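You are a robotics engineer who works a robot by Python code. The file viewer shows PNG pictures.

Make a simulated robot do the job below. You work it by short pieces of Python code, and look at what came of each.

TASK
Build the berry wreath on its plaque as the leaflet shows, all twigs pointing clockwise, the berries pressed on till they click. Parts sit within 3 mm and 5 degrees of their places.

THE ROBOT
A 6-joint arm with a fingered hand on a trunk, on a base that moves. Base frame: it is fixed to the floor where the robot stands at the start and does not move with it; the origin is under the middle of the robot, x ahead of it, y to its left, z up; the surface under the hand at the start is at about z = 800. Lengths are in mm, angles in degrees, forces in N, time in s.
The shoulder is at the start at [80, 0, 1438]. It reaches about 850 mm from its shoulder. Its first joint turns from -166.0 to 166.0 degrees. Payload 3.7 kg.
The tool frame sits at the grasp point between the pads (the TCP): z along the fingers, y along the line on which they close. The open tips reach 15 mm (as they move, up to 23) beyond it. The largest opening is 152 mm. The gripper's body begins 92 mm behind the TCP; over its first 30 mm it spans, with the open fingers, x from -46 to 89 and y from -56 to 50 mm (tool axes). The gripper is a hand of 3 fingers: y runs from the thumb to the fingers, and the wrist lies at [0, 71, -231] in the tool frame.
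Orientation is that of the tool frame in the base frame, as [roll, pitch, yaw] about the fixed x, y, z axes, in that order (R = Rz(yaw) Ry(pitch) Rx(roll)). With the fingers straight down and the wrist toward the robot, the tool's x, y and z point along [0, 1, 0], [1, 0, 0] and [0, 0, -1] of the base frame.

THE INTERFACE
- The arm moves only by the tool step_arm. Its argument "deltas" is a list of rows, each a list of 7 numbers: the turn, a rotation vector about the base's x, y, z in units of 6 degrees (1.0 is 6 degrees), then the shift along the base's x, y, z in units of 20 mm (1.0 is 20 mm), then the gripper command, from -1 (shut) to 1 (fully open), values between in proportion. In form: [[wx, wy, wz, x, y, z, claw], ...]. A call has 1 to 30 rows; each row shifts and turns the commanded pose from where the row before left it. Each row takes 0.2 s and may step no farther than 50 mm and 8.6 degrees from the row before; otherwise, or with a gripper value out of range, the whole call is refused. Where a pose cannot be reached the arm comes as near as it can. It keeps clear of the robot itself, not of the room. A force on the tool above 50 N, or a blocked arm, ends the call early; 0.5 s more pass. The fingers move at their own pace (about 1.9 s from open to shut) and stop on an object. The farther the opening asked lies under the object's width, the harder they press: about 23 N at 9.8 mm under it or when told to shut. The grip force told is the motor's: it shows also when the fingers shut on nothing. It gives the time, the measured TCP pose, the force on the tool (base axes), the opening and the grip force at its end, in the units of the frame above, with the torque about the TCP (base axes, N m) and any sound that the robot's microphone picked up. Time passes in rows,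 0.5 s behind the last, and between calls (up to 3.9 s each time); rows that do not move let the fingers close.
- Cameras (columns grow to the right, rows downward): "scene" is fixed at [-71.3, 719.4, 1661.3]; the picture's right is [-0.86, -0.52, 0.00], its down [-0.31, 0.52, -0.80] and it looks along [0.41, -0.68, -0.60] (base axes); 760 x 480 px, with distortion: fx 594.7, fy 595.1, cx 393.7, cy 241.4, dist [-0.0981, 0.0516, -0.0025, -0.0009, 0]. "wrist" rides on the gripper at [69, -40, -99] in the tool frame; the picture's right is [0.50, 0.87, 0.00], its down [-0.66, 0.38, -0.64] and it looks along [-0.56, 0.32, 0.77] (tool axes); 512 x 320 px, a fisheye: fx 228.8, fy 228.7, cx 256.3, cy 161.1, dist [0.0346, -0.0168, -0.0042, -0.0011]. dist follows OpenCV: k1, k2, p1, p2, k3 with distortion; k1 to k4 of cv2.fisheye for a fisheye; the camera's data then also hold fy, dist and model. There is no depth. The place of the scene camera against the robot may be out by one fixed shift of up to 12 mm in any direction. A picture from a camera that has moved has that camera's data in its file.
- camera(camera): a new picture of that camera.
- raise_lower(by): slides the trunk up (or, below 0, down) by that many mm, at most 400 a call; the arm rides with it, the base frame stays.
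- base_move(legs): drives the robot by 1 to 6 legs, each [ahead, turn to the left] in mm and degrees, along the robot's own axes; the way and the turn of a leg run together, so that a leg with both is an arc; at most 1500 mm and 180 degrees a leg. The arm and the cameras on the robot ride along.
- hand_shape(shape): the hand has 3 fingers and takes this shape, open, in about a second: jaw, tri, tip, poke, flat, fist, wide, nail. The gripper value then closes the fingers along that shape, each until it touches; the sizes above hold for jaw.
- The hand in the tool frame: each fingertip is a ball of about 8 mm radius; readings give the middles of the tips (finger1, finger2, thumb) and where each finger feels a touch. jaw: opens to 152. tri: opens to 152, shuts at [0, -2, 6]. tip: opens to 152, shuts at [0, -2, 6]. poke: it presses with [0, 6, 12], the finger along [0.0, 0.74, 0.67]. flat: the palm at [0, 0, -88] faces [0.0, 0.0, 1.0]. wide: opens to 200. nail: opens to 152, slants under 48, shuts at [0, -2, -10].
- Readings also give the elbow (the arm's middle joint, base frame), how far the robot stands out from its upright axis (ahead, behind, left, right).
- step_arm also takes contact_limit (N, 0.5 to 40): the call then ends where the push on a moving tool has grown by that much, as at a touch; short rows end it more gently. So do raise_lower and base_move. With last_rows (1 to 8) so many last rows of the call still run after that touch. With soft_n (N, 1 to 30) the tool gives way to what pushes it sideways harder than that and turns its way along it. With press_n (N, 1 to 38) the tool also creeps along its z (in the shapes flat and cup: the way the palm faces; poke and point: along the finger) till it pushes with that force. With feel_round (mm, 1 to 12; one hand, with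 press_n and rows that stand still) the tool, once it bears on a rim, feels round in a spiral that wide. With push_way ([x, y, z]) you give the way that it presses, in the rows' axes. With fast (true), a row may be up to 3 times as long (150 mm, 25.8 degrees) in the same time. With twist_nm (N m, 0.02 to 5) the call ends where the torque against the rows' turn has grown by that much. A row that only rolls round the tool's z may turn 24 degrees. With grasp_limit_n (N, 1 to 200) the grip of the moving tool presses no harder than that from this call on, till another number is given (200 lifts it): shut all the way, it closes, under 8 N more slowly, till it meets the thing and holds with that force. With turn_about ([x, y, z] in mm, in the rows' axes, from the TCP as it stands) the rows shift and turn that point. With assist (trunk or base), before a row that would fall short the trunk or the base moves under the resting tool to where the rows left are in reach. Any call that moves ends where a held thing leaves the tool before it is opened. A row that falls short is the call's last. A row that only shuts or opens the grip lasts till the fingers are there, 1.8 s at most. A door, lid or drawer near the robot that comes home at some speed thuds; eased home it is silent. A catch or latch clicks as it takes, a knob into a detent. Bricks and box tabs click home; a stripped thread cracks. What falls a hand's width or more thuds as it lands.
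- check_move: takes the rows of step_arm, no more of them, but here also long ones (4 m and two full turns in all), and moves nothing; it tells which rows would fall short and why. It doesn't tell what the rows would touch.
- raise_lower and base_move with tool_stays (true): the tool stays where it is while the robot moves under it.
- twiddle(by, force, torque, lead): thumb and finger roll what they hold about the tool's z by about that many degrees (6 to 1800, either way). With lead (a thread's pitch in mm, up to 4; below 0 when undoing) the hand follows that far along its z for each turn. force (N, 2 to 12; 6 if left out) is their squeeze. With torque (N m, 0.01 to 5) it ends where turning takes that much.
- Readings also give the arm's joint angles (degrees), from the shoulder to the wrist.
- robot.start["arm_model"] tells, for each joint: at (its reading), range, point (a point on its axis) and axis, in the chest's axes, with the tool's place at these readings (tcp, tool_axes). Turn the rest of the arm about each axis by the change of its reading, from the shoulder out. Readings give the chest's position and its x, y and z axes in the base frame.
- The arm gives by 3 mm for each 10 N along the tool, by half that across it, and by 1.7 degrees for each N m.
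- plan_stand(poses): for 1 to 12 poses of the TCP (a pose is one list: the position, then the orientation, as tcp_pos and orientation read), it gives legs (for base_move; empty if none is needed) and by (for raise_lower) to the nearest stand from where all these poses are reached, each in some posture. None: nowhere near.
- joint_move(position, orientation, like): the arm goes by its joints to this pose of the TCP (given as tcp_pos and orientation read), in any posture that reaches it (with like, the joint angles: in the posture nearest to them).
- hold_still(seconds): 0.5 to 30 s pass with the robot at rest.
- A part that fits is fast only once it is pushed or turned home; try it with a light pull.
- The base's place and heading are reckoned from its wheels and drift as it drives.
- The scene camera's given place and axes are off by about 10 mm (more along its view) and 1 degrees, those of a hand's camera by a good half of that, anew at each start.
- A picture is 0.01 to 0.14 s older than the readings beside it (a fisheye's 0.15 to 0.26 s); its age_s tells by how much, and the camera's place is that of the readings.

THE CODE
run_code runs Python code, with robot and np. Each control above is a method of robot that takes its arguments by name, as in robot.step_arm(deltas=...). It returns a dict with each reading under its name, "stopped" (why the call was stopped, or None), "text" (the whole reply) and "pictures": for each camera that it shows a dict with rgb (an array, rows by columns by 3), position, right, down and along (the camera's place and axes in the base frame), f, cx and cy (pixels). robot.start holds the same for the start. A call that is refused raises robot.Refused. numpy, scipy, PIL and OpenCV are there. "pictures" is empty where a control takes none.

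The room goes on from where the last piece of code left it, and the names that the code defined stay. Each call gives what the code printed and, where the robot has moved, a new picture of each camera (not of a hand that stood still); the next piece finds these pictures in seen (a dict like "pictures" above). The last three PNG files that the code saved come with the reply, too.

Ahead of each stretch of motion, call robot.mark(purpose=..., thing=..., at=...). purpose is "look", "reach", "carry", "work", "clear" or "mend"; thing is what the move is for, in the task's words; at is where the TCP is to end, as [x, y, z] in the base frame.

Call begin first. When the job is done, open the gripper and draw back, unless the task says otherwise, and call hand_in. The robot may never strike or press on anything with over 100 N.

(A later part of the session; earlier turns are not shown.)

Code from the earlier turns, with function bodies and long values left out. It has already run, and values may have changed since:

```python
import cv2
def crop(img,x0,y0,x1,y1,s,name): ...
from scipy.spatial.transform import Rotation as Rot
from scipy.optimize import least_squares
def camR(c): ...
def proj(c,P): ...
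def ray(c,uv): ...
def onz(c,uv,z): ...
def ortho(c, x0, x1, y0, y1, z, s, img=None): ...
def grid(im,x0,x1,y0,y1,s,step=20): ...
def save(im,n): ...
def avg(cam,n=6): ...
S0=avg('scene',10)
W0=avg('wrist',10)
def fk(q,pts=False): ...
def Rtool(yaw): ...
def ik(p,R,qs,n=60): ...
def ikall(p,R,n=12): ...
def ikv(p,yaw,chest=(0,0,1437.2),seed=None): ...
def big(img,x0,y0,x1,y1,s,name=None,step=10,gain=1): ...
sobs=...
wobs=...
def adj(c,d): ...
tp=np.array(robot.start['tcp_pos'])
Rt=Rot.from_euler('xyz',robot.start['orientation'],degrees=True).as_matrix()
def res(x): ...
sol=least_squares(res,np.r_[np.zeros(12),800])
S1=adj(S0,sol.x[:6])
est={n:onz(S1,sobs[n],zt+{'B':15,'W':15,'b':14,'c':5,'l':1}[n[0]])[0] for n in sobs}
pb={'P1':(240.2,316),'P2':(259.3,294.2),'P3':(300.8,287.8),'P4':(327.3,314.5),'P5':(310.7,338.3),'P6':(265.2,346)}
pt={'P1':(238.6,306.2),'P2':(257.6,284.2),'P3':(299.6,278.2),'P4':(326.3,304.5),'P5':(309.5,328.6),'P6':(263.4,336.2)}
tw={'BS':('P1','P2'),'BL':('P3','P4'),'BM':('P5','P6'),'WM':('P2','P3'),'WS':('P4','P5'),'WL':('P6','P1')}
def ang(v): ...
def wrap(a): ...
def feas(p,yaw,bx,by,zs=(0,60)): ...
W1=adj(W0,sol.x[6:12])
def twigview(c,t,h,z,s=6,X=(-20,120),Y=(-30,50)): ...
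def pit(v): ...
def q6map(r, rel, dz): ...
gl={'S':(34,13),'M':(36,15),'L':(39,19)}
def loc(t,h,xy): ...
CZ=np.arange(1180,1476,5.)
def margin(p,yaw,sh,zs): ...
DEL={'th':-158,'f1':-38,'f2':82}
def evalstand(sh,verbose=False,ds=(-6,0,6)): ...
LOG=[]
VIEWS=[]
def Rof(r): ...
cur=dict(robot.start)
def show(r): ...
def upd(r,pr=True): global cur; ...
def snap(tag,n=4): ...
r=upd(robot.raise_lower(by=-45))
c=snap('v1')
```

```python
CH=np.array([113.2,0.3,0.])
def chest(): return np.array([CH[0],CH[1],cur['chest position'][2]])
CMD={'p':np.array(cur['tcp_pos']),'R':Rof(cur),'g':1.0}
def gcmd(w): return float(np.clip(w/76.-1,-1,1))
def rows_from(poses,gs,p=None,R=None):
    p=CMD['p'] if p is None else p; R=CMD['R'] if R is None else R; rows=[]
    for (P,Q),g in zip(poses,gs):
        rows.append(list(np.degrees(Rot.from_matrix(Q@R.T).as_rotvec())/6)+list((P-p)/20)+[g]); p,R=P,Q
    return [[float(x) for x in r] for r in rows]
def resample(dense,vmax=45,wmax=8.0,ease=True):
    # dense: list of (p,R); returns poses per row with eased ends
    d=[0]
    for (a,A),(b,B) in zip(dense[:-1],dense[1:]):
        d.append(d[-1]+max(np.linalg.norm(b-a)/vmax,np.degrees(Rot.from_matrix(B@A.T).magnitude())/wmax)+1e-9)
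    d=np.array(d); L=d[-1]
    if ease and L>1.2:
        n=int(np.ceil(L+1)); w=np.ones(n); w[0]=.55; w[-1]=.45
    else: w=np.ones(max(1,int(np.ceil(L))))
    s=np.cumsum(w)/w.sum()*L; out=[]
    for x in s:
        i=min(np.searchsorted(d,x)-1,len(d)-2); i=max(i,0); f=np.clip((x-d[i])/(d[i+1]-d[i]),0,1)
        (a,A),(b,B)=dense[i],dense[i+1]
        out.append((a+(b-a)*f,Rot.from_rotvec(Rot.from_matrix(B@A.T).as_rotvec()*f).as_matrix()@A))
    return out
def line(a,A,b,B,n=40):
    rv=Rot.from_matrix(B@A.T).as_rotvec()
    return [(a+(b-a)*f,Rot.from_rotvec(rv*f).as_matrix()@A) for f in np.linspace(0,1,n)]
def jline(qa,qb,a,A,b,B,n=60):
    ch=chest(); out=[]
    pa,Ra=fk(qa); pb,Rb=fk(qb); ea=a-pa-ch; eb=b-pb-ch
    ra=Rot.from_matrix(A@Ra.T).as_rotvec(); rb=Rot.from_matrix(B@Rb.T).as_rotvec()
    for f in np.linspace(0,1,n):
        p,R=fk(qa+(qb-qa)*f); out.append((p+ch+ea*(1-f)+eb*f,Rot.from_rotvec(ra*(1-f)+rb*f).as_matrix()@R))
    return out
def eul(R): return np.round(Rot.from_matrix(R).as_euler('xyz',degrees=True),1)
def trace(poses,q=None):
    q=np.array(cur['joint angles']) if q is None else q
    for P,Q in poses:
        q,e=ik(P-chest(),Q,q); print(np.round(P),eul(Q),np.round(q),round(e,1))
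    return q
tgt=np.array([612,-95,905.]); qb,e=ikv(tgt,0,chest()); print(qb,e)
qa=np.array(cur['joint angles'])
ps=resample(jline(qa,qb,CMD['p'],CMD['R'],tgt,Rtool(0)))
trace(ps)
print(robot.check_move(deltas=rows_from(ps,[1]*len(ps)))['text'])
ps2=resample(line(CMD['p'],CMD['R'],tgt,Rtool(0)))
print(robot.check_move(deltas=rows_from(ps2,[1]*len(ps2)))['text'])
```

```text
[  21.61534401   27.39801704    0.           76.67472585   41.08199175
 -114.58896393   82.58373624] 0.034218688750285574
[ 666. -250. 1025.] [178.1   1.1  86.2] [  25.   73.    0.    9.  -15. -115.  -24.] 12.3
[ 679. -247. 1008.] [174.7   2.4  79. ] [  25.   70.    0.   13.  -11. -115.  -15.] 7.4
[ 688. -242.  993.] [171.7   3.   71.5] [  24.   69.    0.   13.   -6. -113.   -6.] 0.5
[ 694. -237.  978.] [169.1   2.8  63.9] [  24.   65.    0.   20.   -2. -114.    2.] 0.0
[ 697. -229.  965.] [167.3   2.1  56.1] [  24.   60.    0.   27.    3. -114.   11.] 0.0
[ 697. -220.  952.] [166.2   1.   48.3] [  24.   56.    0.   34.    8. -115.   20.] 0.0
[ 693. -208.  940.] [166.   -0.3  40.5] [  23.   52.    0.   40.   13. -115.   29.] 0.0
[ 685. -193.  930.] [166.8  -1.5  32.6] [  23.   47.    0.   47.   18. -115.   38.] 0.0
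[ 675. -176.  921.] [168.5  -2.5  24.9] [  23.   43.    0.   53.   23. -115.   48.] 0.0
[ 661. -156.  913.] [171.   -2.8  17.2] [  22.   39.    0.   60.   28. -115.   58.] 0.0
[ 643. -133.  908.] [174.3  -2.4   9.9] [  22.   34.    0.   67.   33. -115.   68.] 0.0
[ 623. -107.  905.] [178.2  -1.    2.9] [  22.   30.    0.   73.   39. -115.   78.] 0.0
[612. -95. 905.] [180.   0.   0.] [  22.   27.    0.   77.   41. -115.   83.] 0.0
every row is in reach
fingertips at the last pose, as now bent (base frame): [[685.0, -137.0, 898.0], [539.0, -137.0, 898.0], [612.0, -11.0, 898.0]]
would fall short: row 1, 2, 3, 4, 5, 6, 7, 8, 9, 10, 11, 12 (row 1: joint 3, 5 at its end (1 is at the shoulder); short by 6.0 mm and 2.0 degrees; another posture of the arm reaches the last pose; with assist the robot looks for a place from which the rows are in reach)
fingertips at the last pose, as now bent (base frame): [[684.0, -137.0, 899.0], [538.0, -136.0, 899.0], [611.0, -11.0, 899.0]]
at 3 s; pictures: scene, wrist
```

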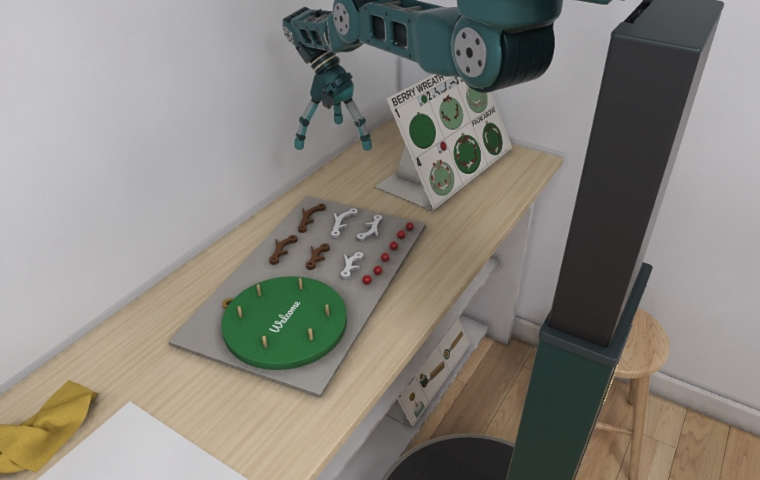

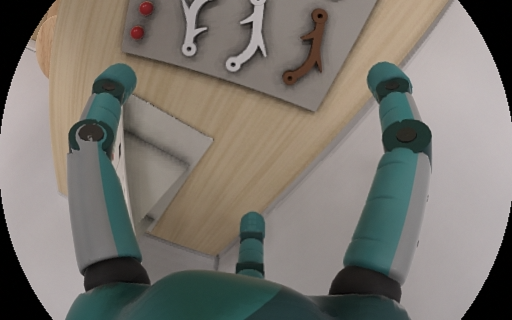

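```python
def run(poses,gs,pr=True,**kw):
    if np.isscalar(gs): gs=[gs]*len(poses)
    r=upd(robot.step_arm(deltas=rows_from(poses,gs),**kw),pr)
    if r['stopped'] is None and not any(k in kw for k in ('press_n','soft_n')):
        CMD['p'],CMD['R']=np.array(poses[-1][0]),poses[-1][1]
    else:
        CMD['p'],CMD['R']=np.array(r['tcp_pos']),Rof(r)
    CMD['g']=gs[-1]
    return r
tgt=np.array([614,-93,890.]); qb,e=ikv(tgt,0,chest())
qm=(qa+qb)/2; qm[5]+=3; pm,Rm=fk(qm); pm=pm+chest()
psA=resample(jline(qa,qm,CMD['p'],CMD['R'],pm,Rm)); psB=resample(jline(qm,qb,pm,Rm,tgt,Rtool(0)))
ck=robot.check_move(deltas=rows_from(psA+psB,[1]*len(psA+psB)))['text']; print(ck)
if ck.startswith('every'):
    run(psA,list(np.linspace(1,gcmd(100),len(psA)))); snap('v2')
    run(psB,list(np.linspace(gcmd(90),gcmd(44),len(psB)))); c=snap('v3')
    print(CMD)
    big(VIEWS[-2]['rgb'],0,0,512,320,2.5,'a.png',20); big(c['rgb'],0,0,512,320,2.5,'b.png',20)
```

```text
every row is in reach
fingertips at the last pose, as now bent (base frame): [[686.0, -135.0, 883.0], [540.0, -135.0, 883.0], [613.0, -9.0, 883.0]]
time_s 5.0 | tcp_pos [702.1, -211.6, 933.9] | orientation [163.5, -1.0, 42.0] | wrist_force [0.2, -0.6, -0.1] | moment [0.02, -0.01, -0.01] | grip_width 106.6 | grasp_force 2.4 | fingertips [[51.5, 29.4, 5.3], [-52.6, 30.4, 5.4], [0.1, -61.4, 5.6]] | joint angles [23.1, 51.8, 0.0, 38.7, 11.3, -111.2, 26.8] | chest position [112.8, 0.9, 1390.9] | stopped None
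    joints allow a turn about the tool's z of [140.0, -200.0]
time_s 7.1 | tcp_pos [612.5, -92.3, 888.9] | orientation [179.9, 0.1, 0.0] | wrist_force [0.0, -0.4, -0.5] | moment [0.01, 0.01, 0.02] | grip_width 43.6 | grasp_force 0.0 | fingertips [[22.2, 12.9, 3.9], [-21.9, 13.0, 4.5], [-0.4, -27.0, 4.7]] | joint angles [21.2, 27.0, 0.0, 74.2, 40.2, -112.2, 80.8] | chest position [113.1, 0.8, 1390.9] | stopped None
    joints allow a turn about the tool's z of [90.0, 0.0]
{'p': array([614., -93., 890.]), 'R': array([[ 1.00000017e+00, -2.99999867e-07, -1.79999920e-07],
       [ 2.99999867e-07, -1.00000076e+00,  7.49999664e-08],
       [ 1.79999920e-07,  7.49999670e-08, -1.00000084e+00]]), 'g': np.float64(-0.42105263157894735)}
at 7 s; pictures: scene, wrist, a.png, b.png
```

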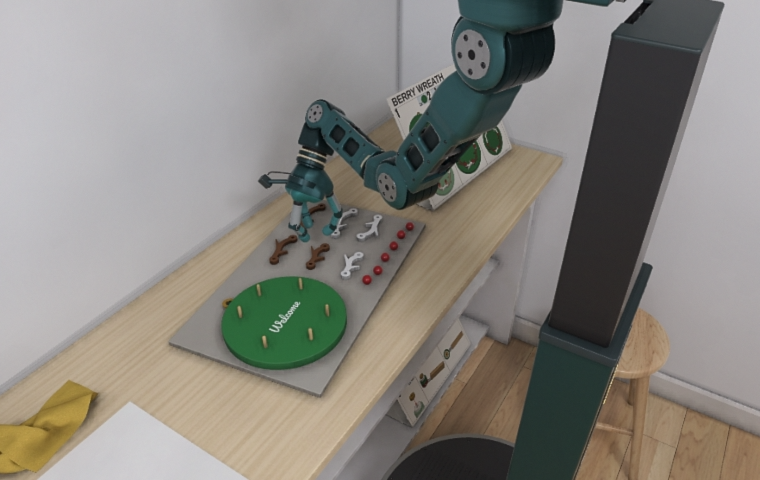

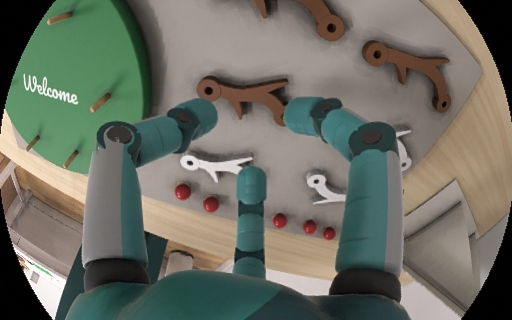

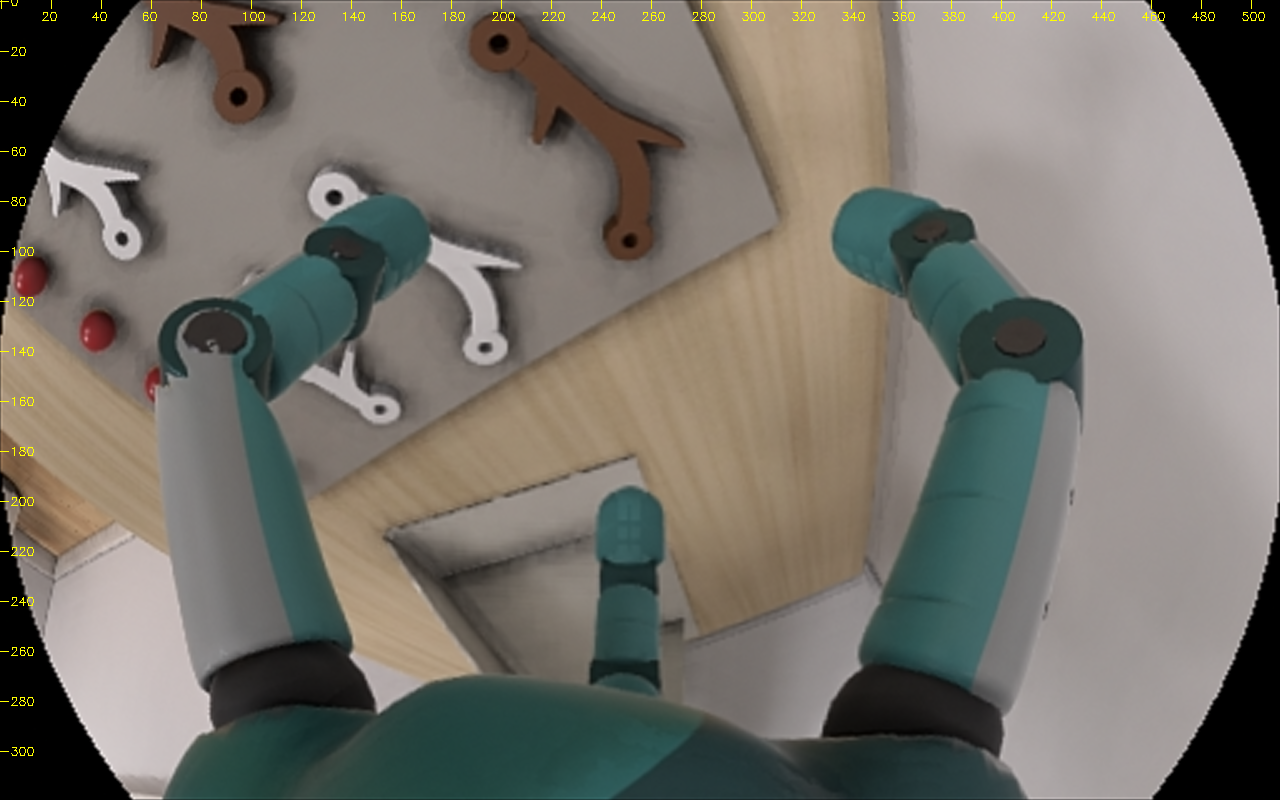

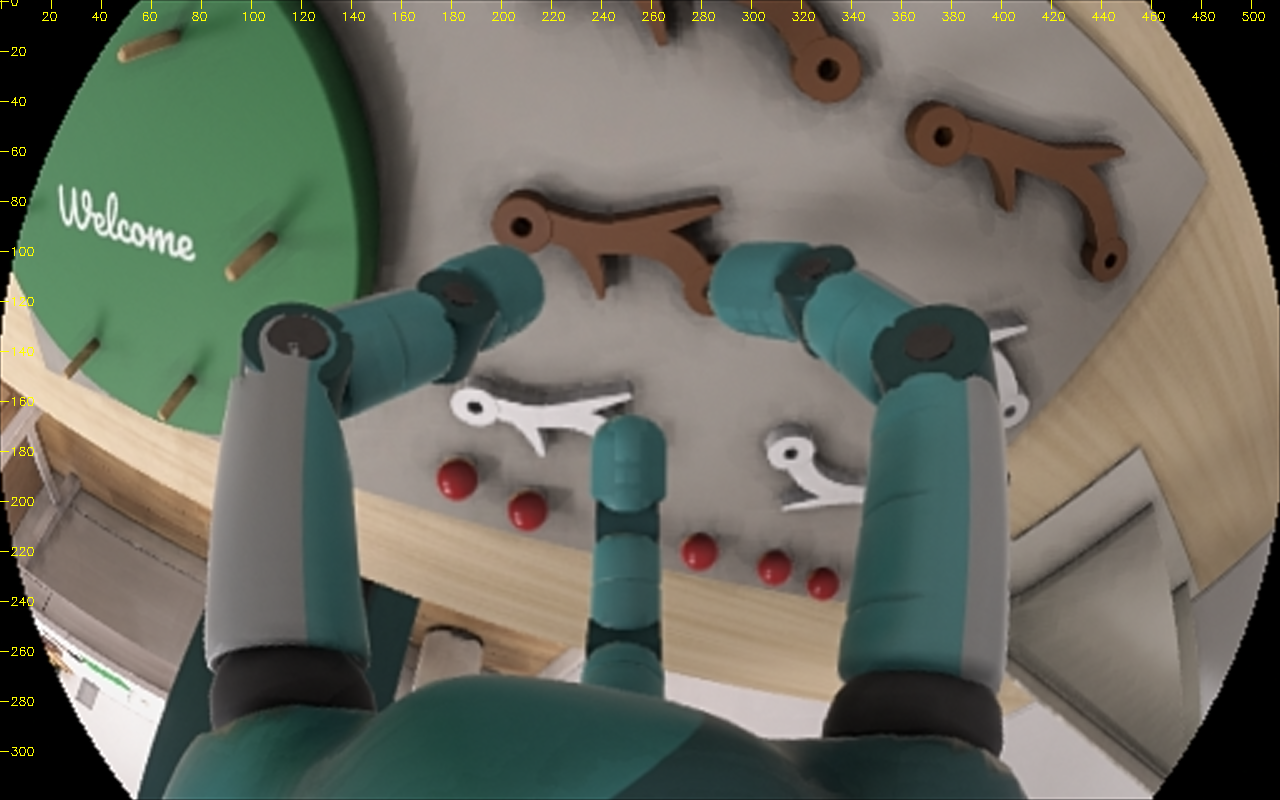

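```python
c=VIEWS[-1]
a=big(c['rgb'],185,65,300,135,8,None,10,1.3); b=big(c['rgb'],15,0,130,70,8,None,10,1.3); d=big(c['rgb'],15,85,130,175,8,None,10,1.3)
save(np.vstack([a,b]),'a.png'); save(d,'b.png')
a=big(c['rgb'],300,0,460,120,8,'c.png',10,1.3)
for v in VIEWS:
    print(v['tag'],v['Rt'].T@(v['position']-v['tcp']),np.round(camR(v)@v['Rt'],4).tolist())
```

```text
start [ 68.6        -39.72802438 -98.56948858] [[0.499, 0.8666, 0.0011], [-0.6631, 0.3827, -0.6433], [-0.5579, 0.3203, 0.7656]]
v1 [ 68.5 -41.  -98.2] [[0.4998, 0.8661, -0.0016], [-0.6632, 0.3815, -0.6439], [-0.5571, 0.3229, 0.7651]]
v2 [ 67.95692687 -39.70491045 -97.62349193] [[0.5012, 0.8653, -0.0012], [-0.6634, 0.3834, -0.6426], [-0.5556, 0.3229, 0.7662]]
v3 [ 68.22815551 -38.12799326 -98.58592661] [[0.4999, 0.8661, 0.0001], [-0.6627, 0.3826, -0.6438], [-0.5576, 0.3217, 0.7652]]
at 7 s; pictures: a.png, b.png, c.png
```

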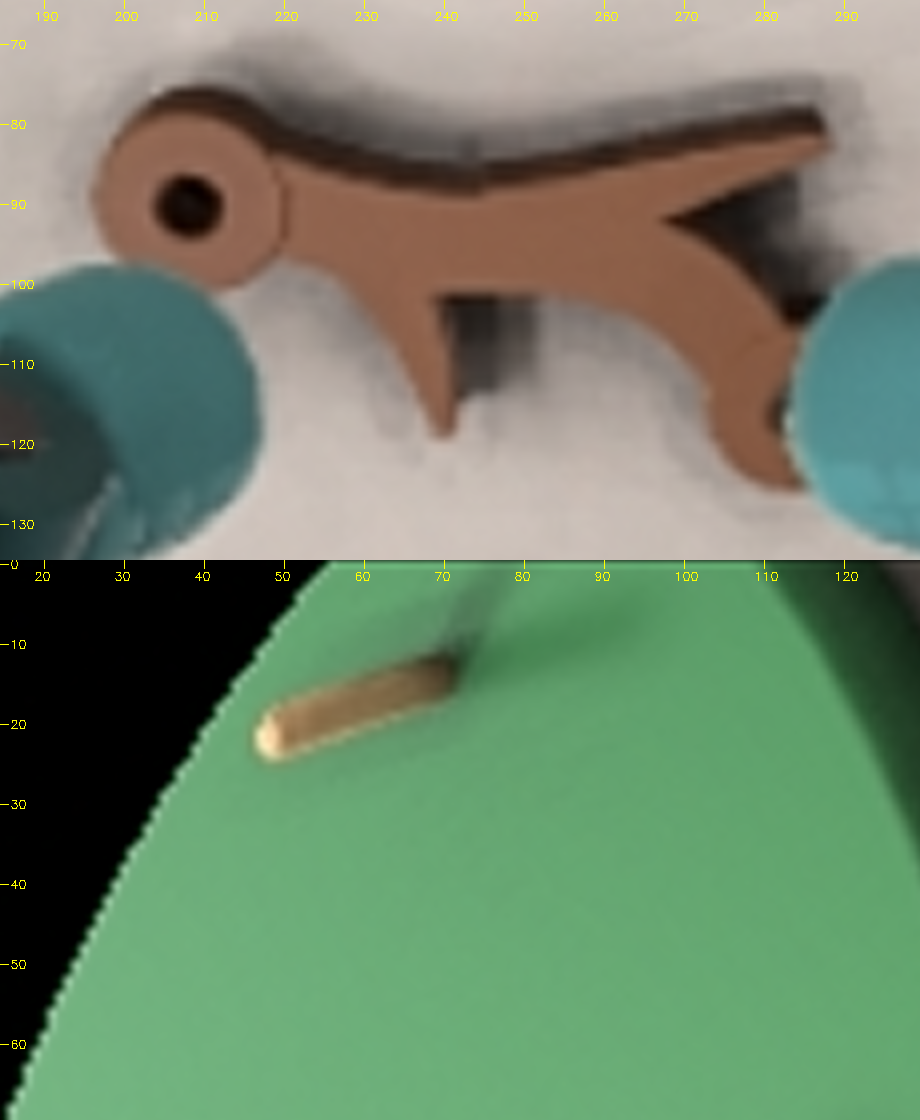

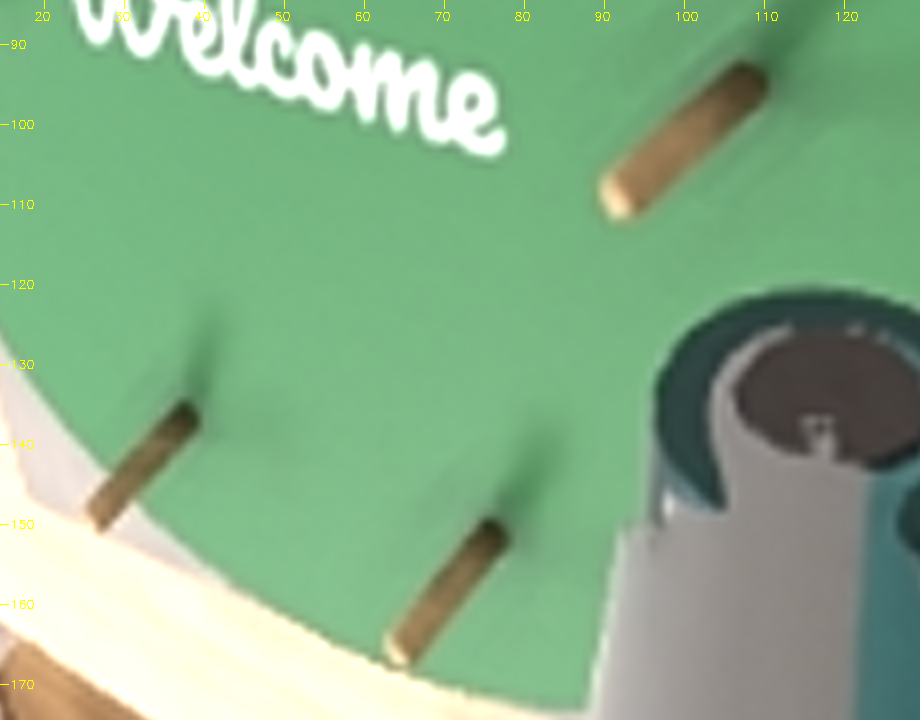

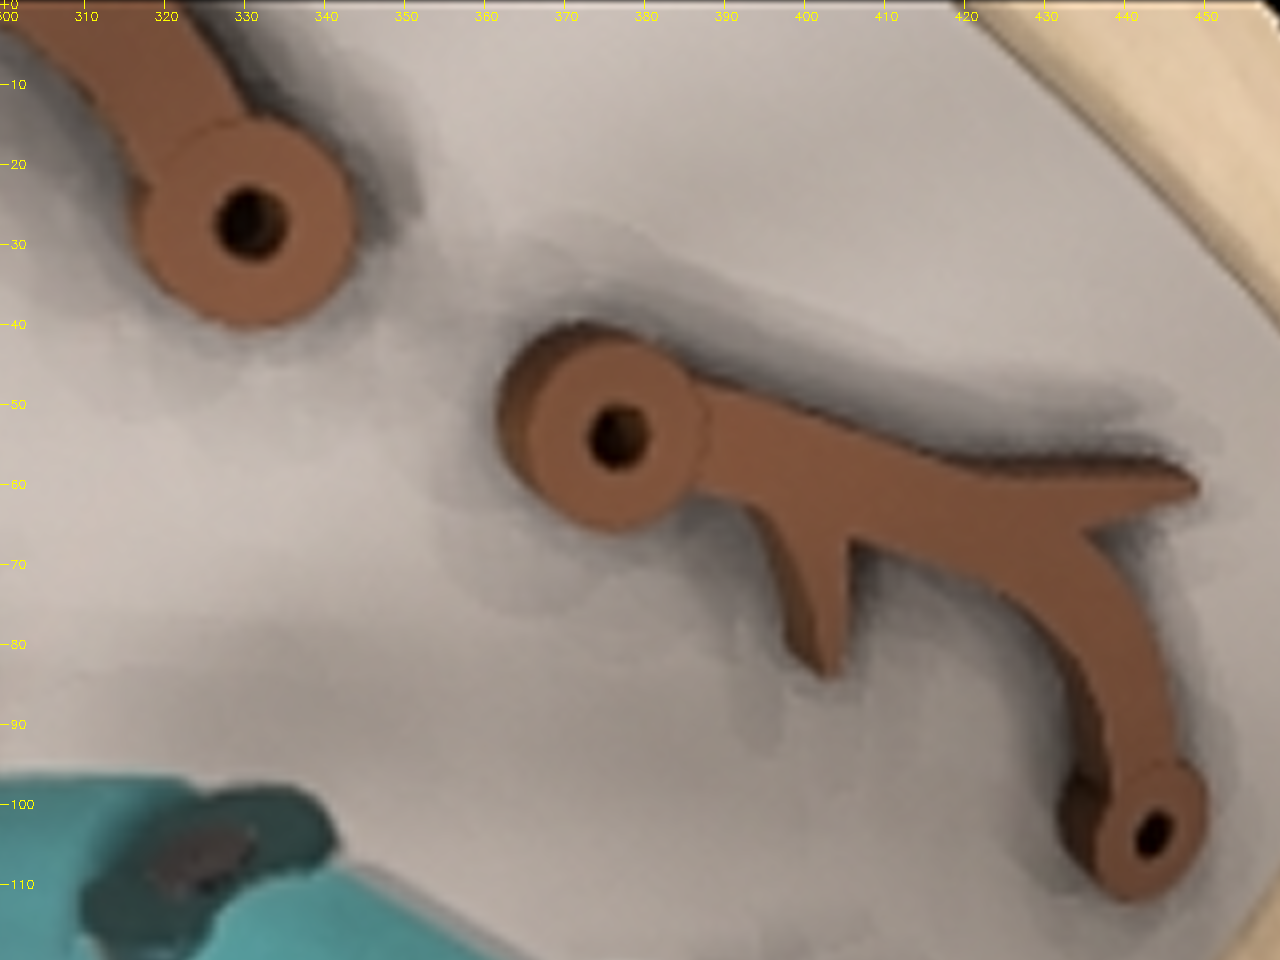

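```python
from scipy.ndimage import map_coordinates, gaussian_filter, gaussian_filter1d
def samp(img,uv,order=3): return map_coordinates(img,[uv[...,1],uv[...,0]],order=order,mode='nearest')
def lum(c): return np.asarray(c['rgb'],np.float64)@np.array([.4,.4,.2])
def circfit(P,w=None,r0=None):
    f=lambda x:(np.linalg.norm(P-x[:2],axis=1)-(x[2] if r0 is None else r0))*(1 if w is None else w)
    m=P.mean(0); s=least_squares(f,[m[0],m[1],np.linalg.norm(P-m,axis=1).mean()],loss='soft_l1',f_scale=.12); return s.x,np.sqrt(np.mean(s.fun**2))
def fit_hole(c,uv,z,angs=None,rr=(1.5,6.5),r0=None):
    L=lum(c); ctr=onz(c,uv,z)[0][:2]; rs=np.arange(rr[0],rr[1],.05)
    A=np.radians(np.arange(0,360,10) if angs is None else angs); D=np.c_[np.cos(A),np.sin(A)]
    for it in range(4):
        P=ctr+D[:,None,:]*rs[None,:,None]
        v=samp(L,proj(c,np.c_[P.reshape(-1,2),np.full(P.size//2,z)]).reshape(len(A),len(rs),2))
        g=gaussian_filter1d(v,3,axis=1,order=1,mode='nearest'); k=g.argmax(1)
        E=ctr+D*rs[k][:,None]; x,e=circfit(E,None,r0); ctr=x[:2]
    return proj(c,[ctr[0],ctr[1],z])[0],x[2],e
def fit_ball(c,uv,rpx):
    I=np.asarray(c['rgb'],np.float64); red=(I[...,0]-I[...,1])/(I[...,0]+I[...,1]+10)
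    d=ray(c,uv)[0]; a0=rpx/c['f']; A=np.radians(np.arange(0,360,10)); rs=np.linspace(.55,1.5,80)
    for it in range(4):
        e1=np.cross(d,[1,0,0.2]); e1/=np.linalg.norm(e1); e2=np.cross(d,e1); D=np.c_[np.cos(A),np.sin(A)]
        P=D[:,None,:]*(rs*a0)[None,:,None]; V=d+P[...,:1]*e1+P[...,1:]*e2
        v=samp(I[...,1],proj(c,c['position']+100*V.reshape(-1,3)).reshape(len(A),len(rs),2))
        w=samp(red,proj(c,c['position']+100*V.reshape(-1,3)).reshape(len(A),len(rs),2))
        g=-gaussian_filter1d(w,3,axis=1,order=1,mode='nearest'); k=g.argmax(1)
        x,e=circfit(D*(rs[k]*a0)[:,None]*200); x=x/200
        d=d+x[0]*e1+x[1]*e2; d/=np.linalg.norm(d); a0=x[2]
    return proj(c,c['position']+100*d)[0],a0,e
def peg_sd(c,uv,x,y,zb,zt_,r=3.0,ch=0.7):
    # signed distance (px approx) of pixel rays to peg silhouette
    V=ray(c,uv); zs=np.linspace(zb,zt_,60); rad=np.minimum(r,r-ch+(zt_-zs))
    t=(zs[None,:]-c['position'][2])/V[:,2:3]; dx=c['position'][0]+V[:,0:1]*t-x; dy=c['position'][1]+V[:,1:2]*t-y
    d=np.hypot(dx,dy)+1e-9; nv=(dx*V[:,0:1]+dy*V[:,1:2])/d
    sc_=np.abs(V[:,2:3])/np.sqrt(V[:,2:3]**2+nv**2)
    return ((d-rad)*sc_/t*c['f']).min(1)
def fit_peg(c,xy,zb,zt_,vis=None,dbg=None):
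    I=np.asarray(c['rgb'],np.float64); G=(I[...,0]-I[...,1]*.8)/(I[...,0]+I[...,1]+10)
    x=np.array([xy[0],xy[1],zt_,3.0])
    for it in range(3):
        e=proj(c,[[x[0],x[1],zb],[x[0],x[1],x[2]]]); lo=np.maximum(np.floor(e.min(0)-12),0).astype(int); hi=np.minimum(np.ceil(e.max(0)+12),[I.shape[1]-1,I.shape[0]-1]).astype(int)
        U,Vv=np.meshgrid(np.arange(lo[0],hi[0]+1),np.arange(lo[1],hi[1]+1)); uv=np.c_[U.ravel(),Vv.ravel()].astype(float); g=G[Vv.ravel(),U.ravel()]
        sd=peg_sd(c,uv,x[0],x[1],zb,x[2],x[3]); m=(sd<(6 if it==0 else 3))&(I[Vv.ravel(),U.ravel()].sum(1)>25)
        if vis is not None: m&=vis(uv)
        fg=np.percentile(g[m],90); bg=np.percentile(g[m],20); a=np.clip((g[m]-bg)/(fg-bg),0,1); u=uv[m]
        f=lambda p: np.r_[1/(1+np.exp(np.clip(peg_sd(c,u,p[0],p[1],zb,p[2],p[3])/(1.0 if it==0 else .45),-30,30)))-a,(p[3]-3)*.5]
        s=least_squares(f,x,loss='soft_l1',f_scale=.3,diff_step=None,x_scale=1.); x=s.x
    e=proj(c,[[x[0],x[1],zb],[x[0],x[1],x[2]]])
    return e[0],e[1],x,np.sqrt(np.mean(s.fun**2))
OBS=[]  # (view index, name, uv, sigma)
def addholes(i,d,z=815,cam=None):
    c=VIEWS[i] if cam is None else cam
    for n,uv in d.items():
        p,r,e=fit_hole(c,uv,z); print(i,n,np.round(p,2),'r %.2f e %.2f'%(r,e),np.round(onz(c,p,z)[0],1))
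        OBS.append([i,n,p,.15 if n[0]=='B' else .35])
def addballs(i,d):
    c=VIEWS[i]
    for n,(u,v,rp) in d.items():
        p,a,e=fit_ball(c,(u,v),rp); P=onz(c,p,815)[0]; print(i,n,np.round(p,2),'R %.2f e %.2f'%(a*np.linalg.norm(P-c['position']),e),np.round(P,1))
        OBS.append([i,n,p,.25])
addholes(0,{n:wobs[n] for n in wobs if n[0] in 'BW'}); addballs(0,{'b6':(209.5,54.2,6),'b5':(220.4,33.3,6)})
addholes(2,{'BSh':(95,38),'BLt':(199,17),'BLh':(251.5,96),'WLt':(133.5,78.5),'WLh':(193.5,138.5),'WMt':(152,163),'WSh':(48.5,95)}); addballs(2,{'b4':(38.5,131.5,7)})
addholes(3,{'BSt':(208,90.3),'BMh':(331,27.3),'BLt':(376.8,54),'BLh':(443.6,103.6),'WSt':(189.6,162.5),'WMh':(316,181),'WLh':(403.5,164)})
addballs(3,{'b1':(182.5,191.5,8),'b2':(210.5,203.5,8),'b4':(279,220,7),'b5':(309,226.5,7),'b6':(328.5,233,6)})
big(VIEWS[1]['rgb'],110,0,360,120,5,'a.png',10)
```

```text
0 BLt [365.56  54.22] r 3.09 e 0.32 [ 698.8 -156.   815. ]
0 BLh [337.66 102.01] r 3.13 e 0.31 [ 714.7 -254.   815. ]
0 BMh [378.2   32.12] r 3.23 e 0.23 [ 692.2 -111.9  815. ]
0 BSh [335.43   6.2 ] r 3.37 e 0.13 [ 609.  -124.9  815. ]
0 WLt [320.28  36.57] r 3.09 e 0.17 [ 617.7 -179.2  815. ]
0 WLh [293.74  89.1 ] r 3.05 e 0.45 [ 633. -277.  815.]
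0 WMt [257.63  73.49] r 3.23 e 0.16 [ 566.8 -284.2  815. ]
0 WMh [281.7   27.65] r 3.15 e 0.08 [ 560.  -200.6  815. ]
0 b6 [209.59  54.34] R 8.97 e 0.12 [ 483.9 -292.2  815. ]
0 b5 [220.65  33.35] R 9.05 e 0.10 [ 484.4 -253.7  815. ]
2 BSh [94.9  38.28] r 3.41 e 0.09 [ 613.4 -126.7  815. ]
2 BLt [199.18  17.23] r 3.40 e 0.16 [ 700.5 -157.   815. ]
2 BLh [251.67  95.81] r 3.36 e 0.23 [ 716.8 -253.1  815. ]
2 WLt [133.22  78.62] r 3.27 e 0.11 [ 622.1 -179.5  815. ]
2 WLh [193.78 138.61] r 3.18 e 0.14 [ 638.2 -275.   815. ]
2 WMt [151.5  163.38] r 3.14 e 0.31 [ 574. -282.  815.]
2 WSh [48.22 95.05] r 3.19 e 0.11 [ 533.5 -140.2  815. ]
2 b4 [ 38.59 131.98] R 9.02 e 0.38 [ 484.  -163.9  815. ]
3 BSt [208.15  90.39] r 3.49 e 0.12 [600.2 -55.7 815. ]
3 BMh [331.1   27.57] r 3.49 e 0.08 [ 692.5 -110.4  815. ]
3 BLt [376.99  54.19] r 3.45 e 0.08 [ 699.4 -154.4  815. ]
3 BLh [443.78 103.86] r 3.32 e 0.13 [ 715.7 -253.7  815. ]
3 WSt [189.52 162.65] r 3.22 e 0.16 [519. -69. 815.]
3 WMh [315.9  181.24] r 3.05 e 0.22 [ 562.4 -197.7  815. ]
3 WLh [403.59 164.2 ] r 3.25 e 0.31 [ 635.3 -275.8  815. ]
3 b1 [182.42 191.45] R 8.96 e 0.44 [472.2 -75.8 815. ]
3 b2 [210.65 204.07] R 8.96 e 0.19 [ 468.6 -113.1  815. ]
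3 b4 [279.51 220.44] R 8.84 e 0.20 [ 482.2 -203.7  815. ]
3 b5 [309.38 226.8 ] R 8.90 e 0.18 [ 488.6 -249.5  815. ]
3 b6 [328.75 233.2 ] R 8.86 e 0.28 [ 487.9 -288.2  815. ]
at 7 s; pictures: a.png
```

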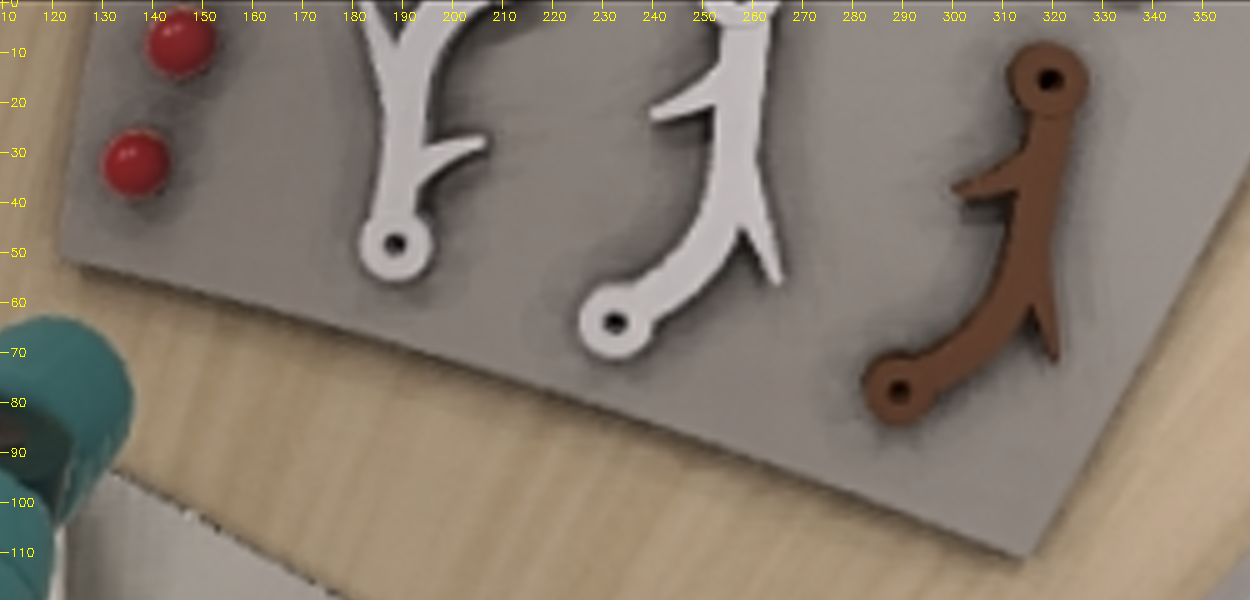

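```python
for o in OBS:
    if o[0]==2 and o[1]=='b4': o[1]='b3'
addholes(1,{'BLt':(319.5,15.2),'BLh':(289.3,77.4),'WLh':(232.6,63.8),'WMt':(188.5,48.2)}); addballs(1,{'b6':(137,32,6.5)})
def addpegs(i,d,zb=821,zt_=849,cam=None,vis=None):
    c=VIEWS[i] if cam is None else cam
    for n,uv in d.items():
        xy=onz(c,uv,zb)[0][:2]; pb_,pt_,x,e=fit_peg(c,xy,zb,zt_,vis); print(i,n,np.round(pb_,2),np.round(pt_,2),np.round(x,2),'e %.3f'%e)
        OBS.append([i,n,pb_,.3]); OBS.append([i,n+'T',pt_,.3])
addpegs(3,{'P2':(69.5,13.5),'P3':(107.8,94.8),'P4':(76,151.5)})
print(seen['wrist']['position'],VIEWS[-1]['position'],robot.camera(camera='wrist')['pictures']['wrist']['position'])
for n in sobs:
    if n[0] in 'BWb': OBS.append(['S',n,np.array(sobs[n]),.35])
for n in pb:
    OBS.append(['S',n,np.array(pb[n]),.5]); OBS.append(['S',n+'T',np.array(pt[n]),.5])
MP=np.array([68.6,-39.7,-98.6]); MR=np.array([[0.5,0.8660,0],[-0.6634,0.3830,-0.6428],[-0.5567,0.3214,0.7660]])
u_,s_,v_=np.linalg.svd(MR); MR=u_@v_
def toolpose(v):
    Rt2=camR(v).T@MR; p2=v['position']-Rt2@MP
    Rm=Rot.from_matrix([Rt2,v['Rt']]).mean().as_matrix()
    return (p2+v['tcp'])/2,Rm
def mount(m): return MP+m[:3],MR@Rot.from_rotvec(np.radians(m[3:6])).as_matrix().T
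def viewcam(v,m,d,tool=None):
    p,R=toolpose(v) if tool is None else tool
    p=p+d[:3]; R=Rot.from_rotvec(np.radians(d[3:6])).as_matrix()@R
    mp,mr=mount(m); c=dict(v); c['position']=p+R@mp; c['right'],c['down'],c['along']=mr@R.T; c['tcpE']=p; c['RtE']=R
    if len(m)>6: c['f']=v['f']*(1+m[6]/100); c['fy']=v['fy']*(1+m[6]/100); c['cx']=v['cx']+m[7]; c['cy']=v['cy']+m[8]
    return c
ZK=['tw','be','pb','pt','l1','l2','bt']
def zkey(n):
    if n[0]=='P': return 'pt' if n.endswith('T') else 'pb'
    if n[0]=='H': return 'pb'
    if n[0]=='b': return 'be'
    if n[0]=='R': return {'1':'l1','2':'l2','b':'bt'}[n[1]]
    return 'tw'
def xykey(n): return n[:2] if n[0]=='P' else n
BAx={'m':np.zeros(9),'S':sol.x[:6].copy(),'z':dict(tw=815.,be=815.,pb=821.,pt=849.,l1=829.,l2=837.,bt=847.),'xy':{},'d':{}}
EXTRA=[]
def BA(verbose=True,sp=.6,sr=.08):
    vs=sorted({o[0] for o in OBS if o[0]!='S'}); pts=sorted({xykey(o[1]) for o in OBS})
    for o in OBS:
        k=xykey(o[1])
        if k not in BAx['xy']: BAx['xy'][k]=onz(S1 if o[0]=='S' else viewcam(VIEWS[o[0]],BAx['m'],BAx['d'].get(o[0],np.zeros(6))),o[2],BAx['z'][zkey(o[1])])[0][:2]
    x0=np.r_[BAx['m'],BAx['S'],[BAx['z'][k] for k in ZK],np.concatenate([BAx['xy'][k] for k in pts]),np.concatenate([BAx['d'].get(i,np.zeros(6)) for i in vs])]
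    nz=15; npt=nz+len(ZK); nv=npt+2*len(pts); TP={i:toolpose(VIEWS[i]) for i in vs}
    grp={i:[o for o in OBS if o[0]==i] for i in vs+['S']}
    idx={i:(np.array([pts.index(xykey(o[1])) for o in g]),np.array([ZK.index(zkey(o[1])) for o in g]),np.array([o[2] for o in g]),np.array([o[3] for o in g])) for i,g in grp.items()}
    z0=np.array([815,815,821,849,829,837,847.])
    def f(x,det=False):
        m=x[:9]; Z=x[nz:npt]; XY=x[npt:nv].reshape(-1,2); D=x[nv:].reshape(-1,6)
        r=[m[:3]/4,m[3:6]/.6,m[6:7]/.3,m[7:9]/.5,x[9:12]/14,x[12:15]/1,(Z-z0)/30]; out={}
        for j,i in enumerate(vs+['S']):
            if i=='S': c=adj(S0,x[9:15])
            else:
                c=viewcam(VIEWS[i],m,D[j],TP[i]); r.append(D[j]/(np.array([3,3,sp,sr,sr,.3]) if i==0 else np.array([sp,sp,sp,sr,sr,sr])*VIEWS[i].get('loose',1)))
            a,b,uv,sg=idx[i]; e=proj(c,np.c_[XY[a],Z[b]])-uv; out[i]=e; r.append((e/sg[:,None]).ravel())
        for fn in EXTRA: r.append(np.atleast_1d(fn(m,dict(zip(ZK,Z)),dict(zip(pts,XY)))))
        return out if det else np.concatenate(r)
    s=least_squares(f,x0,loss='soft_l1',f_scale=2,x_scale='jac'); x=s.x
    sd=np.sqrt(np.diag(np.linalg.inv(s.jac.T@s.jac)))
    BAx['m']=x[:9]; BAx['S']=x[9:15]; BAx['z']=dict(zip(ZK,x[nz:npt])); BAx['xy'].update(dict(zip(pts,x[npt:nv].reshape(-1,2)))); BAx['d'].update(dict(zip(vs,x[nv:].reshape(-1,6))))
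    print('cost',round(s.cost,1),'n',len(s.fun)-len(x),'mount',np.round(x[:9],2),'+-',np.round(sd[:9],2)); print('z',{k:(round(float(v),2),round(float(sd[nz+j]),2)) for j,(k,v) in enumerate(BAx['z'].items()) if sd[nz+j]<20})
    out=f(x,True)
    for i in (vs+['S'] if verbose else vs[-2:]):
        print(i,np.round(BAx['d'][i],2) if i!='S' else np.round(x[9:15],2),' '.join('%s(%.1f,%.1f)'%(o[1],*e) for o,e in zip(grp[i],out[i])))
    if verbose: print({k:np.round(BAx['xy'][k],2).tolist() for k in pts})
def VC(i): return viewcam(VIEWS[i],BAx['m'],BAx['d'].get(i if i>=0 else len(VIEWS)+i,np.zeros(6)))
BA()
XY=BAx['xy']
for n,(a,b) in tw.items(): print(n,np.linalg.norm(XY[n+'h']-XY[n+'t']).round(2),np.linalg.norm(XY[a]-XY[b]).round(2),ang(XY[n+'h']-XY[n+'t']).round(1))
```

```text
1 BLt [319.78  15.64] r 3.28 e 0.39 [ 699.  -156.1  815. ]
1 BLh [289.45  78.08] r 3.53 e 0.28 [ 714.8 -254.5  815. ]
1 WLh [232.61  64.34] r 3.12 e 0.15 [ 634.4 -277.3  815. ]
1 WMt [188.49  48.51] r 3.07 e 0.12 [ 568.4 -284.4  815. ]
1 b6 [136.85  32.39] R 9.05 e 0.13 [ 486.6 -292.3  815. ]
3 P2 [68.55 14.58] [48.28 21.39] [618.22  86.32 846.8    3.02] e 0.051
3 P3 [107.14  95.56] [ 91.74 109.56] [559.06  27.02 846.66   2.91] e 0.062
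3 P4 [ 75.09 153.18] [ 53.85 181.58] [465.47  62.07 867.76   4.08] e 0.414
[680.9 -54.  987.3] [680.9 -54.  987.3] [680.9 -54.  987.3]
cost 160.0 n 94 mount [ 2.79  3.94 -4.91  0.52 -0.61  0.09  0.09  0.14  0.22] +- [0.98 0.95 2.68 0.15 0.15 0.27 0.23 0.49 0.48]
z {'tw': (816.04, 3.29), 'be': (814.33, 3.28), 'pb': (826.6, 3.25), 'pt': (852.81, 3.17)}
0 [ 0.38 -0.03  0.31 -0.   -0.01 -0.01] BLt(0.1,0.0) BLh(-0.1,0.1) BMh(-0.0,-0.1) BSh(0.0,-0.0) WLt(-0.0,-0.0) WLh(0.3,0.2) WMt(0.2,0.1) WMh(0.1,-0.1) b6(-0.0,0.0) b5(-0.0,-0.0)
1 [ 0.05 -0.16 -0.39 -0.02 -0.   -0.03] BLt(-0.2,0.1) BLh(0.1,-0.0) WLh(0.1,-0.1) WMt(-0.0,-0.1) b6(-0.1,-0.1)
2 [-0.14  0.36  0.68 -0.    0.02 -0.01] BSh(0.0,0.0) BLt(-0.0,-0.1) BLh(-0.0,0.1) WLt(-0.0,-0.0) WLh(0.0,0.1) WMt(-0.1,0.0) WSh(-0.0,0.0) b3(-0.0,0.0)
3 [ 0.08 -0.18 -0.54  0.01 -0.03  0.03] BSt(-0.0,-0.0) BMh(0.0,0.0) BLt(-0.0,0.0) BLh(-0.0,-0.1) WSt(-0.0,0.0) WMh(0.1,0.1) WLh(-0.1,0.2) b1(0.0,0.1) b2(0.0,0.0) b4(0.0,-0.0) b5(0.1,-0.1) b6(0.1,0.0) P2(0.2,-0.2) P2T(-0.3,0.1) P3(0.2,-0.1) P3T(-0.3,0.3) P4(-0.5,0.3) P4T(9.1,-13.1)
S [ -7.1   -2.07 -15.84   0.12   0.19  -0.14] BLt(0.1,-0.0) BLh(0.1,0.1) BMt(0.0,-0.0) BMh(-0.1,0.4) BSt(0.1,-0.1) BSh(-0.2,0.3) WLt(-0.0,-0.0) WLh(-0.0,-0.1) WMt(0.2,-0.1) WMh(-0.0,-0.0) WSt(-0.1,-0.0) WSh(-0.0,-0.1) b6(-0.1,-0.1) b5(0.0,0.1) b4(0.0,0.0) b3(-0.0,-0.1) b2(-0.0,0.2) b1(-0.2,0.1) P1(0.3,-0.0) P1T(-0.3,0.0) P2(0.3,-0.5) P2T(0.2,-0.1) P3(-0.4,-0.5) P3T(-0.4,-0.5) P4(0.3,0.4) P4T(0.4,0.7) P5(0.0,0.1) P5T(-0.0,-0.1) P6(0.1,0.0) P6T(-0.1,-0.0)
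{'BLh': [716.9, -256.0], 'BLt': [700.79, -157.1], 'BMh': [693.89, -112.77], 'BMt': [680.53, -28.94], 'BSh': [610.66, -125.59], 'BSt': [599.68, -57.14], 'P1': [608.86, 154.72], 'P2': [619.75, 85.16], 'P3': [560.34, 25.61], 'P4': [463.88, 62.67], 'P5': [454.14, 130.44], 'P6': [514.59, 190.41], 'WLh': [635.63, -279.05], 'WLt': [619.49, -180.27], 'WMh': [561.46, -201.57], 'WMt': [568.6, -286.51], 'WSh': [526.78, -139.23], 'WSt': [515.98, -70.75], 'b1': [465.27, -77.87], 'b2': [462.1, -116.55], 'b3': [472.44, -164.1], 'b4': [477.37, -209.37], 'b5': [484.71, -255.91], 'b6': [484.22, -295.25]}
BS 69.32 70.41 -80.9
BL 100.21 103.33 -80.7
BM 84.89 85.15 -80.9
WM 85.24 84.12 94.8
WS 69.33 68.47 -81.0
WL 100.09 100.79 -80.7
at 7 s; pictures: none, as the robot has not moved
```

```python
OBS[:]=[o for o in OBS if not(o[0]==3 and o[1][0]=='P')]
PC=np.array([537.,108.])
def plaquevis(c,R=116): return lambda uv: np.linalg.norm(onz(c,uv,BAx['z']['pb'])[:,:2]-PC,axis=1)<R
c=VC(3); addpegs(3,{'P2':(69.5,13.5),'P3':(107.8,94.8),'P4':(76,151.5)},BAx['z']['pb'],BAx['z']['pt'],c,plaquevis(c))
BA(False)
c=VC(3); zt_=BAx['z']['tw']; XY=BAx['xy']
def overlay(c,x0,y0,x1,y1,s,curves,gain=1.3):
    im=big(c['rgb'],x0,y0,x1,y1,s,None,10,gain)
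    for P,col in curves:
        uv=(proj(c,P)-[x0,y0]+.5)*s-.5
        for u in uv: cv2.circle(im,(int(round(u[0]*16)),int(round(u[1]*16))),12,col,-1,cv2.LINE_AA,4)
    return im
def circ(xy,z,r,n=36): a=np.linspace(0,2*np.pi,n,endpoint=False); return np.c_[xy[0]+r*np.cos(a),xy[1]+r*np.sin(a),np.full(n,z)]
cv=[]
for n in ('BLt','BLh','BSt'):
    cv+=[(circ(XY[n],zt_,10),(0,255,0)),(circ(XY[n],zt_,3.5,16),(0,255,0)),(circ(XY[n],zt_-8,10),(0,128,255)),(circ(XY[n],zt_-12,10),(255,255,0))]
save(overlay(c,355,30,460,120,11,cv),'a.png')
save(np.vstack([twigview(c,XY['BSt'],XY['BSh'],zt_,8,(-20,120),(-30,45)),twigview(VC(2),XY['BLt'],XY['BLh'],zt_,8,(-20,120),(-30,45))]),'b.png')
for i,uv in ((0,(351,127.7)),(1,(314.3,111.3)),(2,(310,89.5)),(3,(481.5,69))):
    print(i,[np.round(onz(VC(i),uv,z)[0,:2],1).tolist() for z in (803,806,809)])
```

```text
3 P2 [68.57 14.5 ] [48.27 21.46] [619.61  85.3  852.26   3.03] e 0.052
3 P3 [107.18  95.58] [ 91.68 109.55] [560.12  25.78 852.1    2.93] e 0.061
3 P4 [ 75.47 152.24] [ 63.63 167.32] [466.7   61.28 852.85   2.98] e 0.092
cost 12.3 n 94 mount [ 2.98  4.16 -4.71  0.58 -0.68  0.08  0.    0.1   0.06] +- [0.97 0.94 2.65 0.15 0.14 0.27 0.23 0.48 0.47]
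z {'tw': (816.0, 3.24), 'be': (814.66, 3.23), 'pb': (826.18, 3.2), 'pt': (852.09, 3.12)}
2 [-0.13  0.33  0.52 -0.    0.01 -0.  ] BSh(0.0,0.0) BLt(-0.0,-0.1) BLh(0.0,0.1) WLt(-0.0,-0.0) WLh(0.1,0.1) WMt(-0.0,-0.0) WSh(-0.0,-0.0) b3(-0.0,0.0)
3 [ 0.07 -0.19 -0.43  0.01 -0.01  0.02] BSt(-0.0,-0.0) BMh(0.0,0.0) BLt(-0.0,0.0) BLh(-0.0,-0.0) WSt(-0.0,-0.0) WMh(0.1,0.0) WLh(-0.1,0.2) b1(0.0,0.0) b2(0.0,-0.0) b4(0.0,-0.0) b5(0.0,-0.1) b6(0.1,0.0) P2(0.0,-0.1) P2T(-0.1,0.0) P3(0.1,-0.1) P3T(-0.1,0.2) P4(-0.0,0.1) P4T(0.2,-0.2)
0 [[786.9, -286.4], [784.7, -285.6], [782.6, -284.7]]
1 [[788.5, -285.3], [787.0, -284.3], [785.5, -283.4]]
2 [[787.1, -286.5], [786.0, -284.2], [785.0, -281.9]]
3 [[789.2, -284.6], [787.5, -281.0], [785.8, -277.4]]
at 7 s; pictures: a.png, b.png
```

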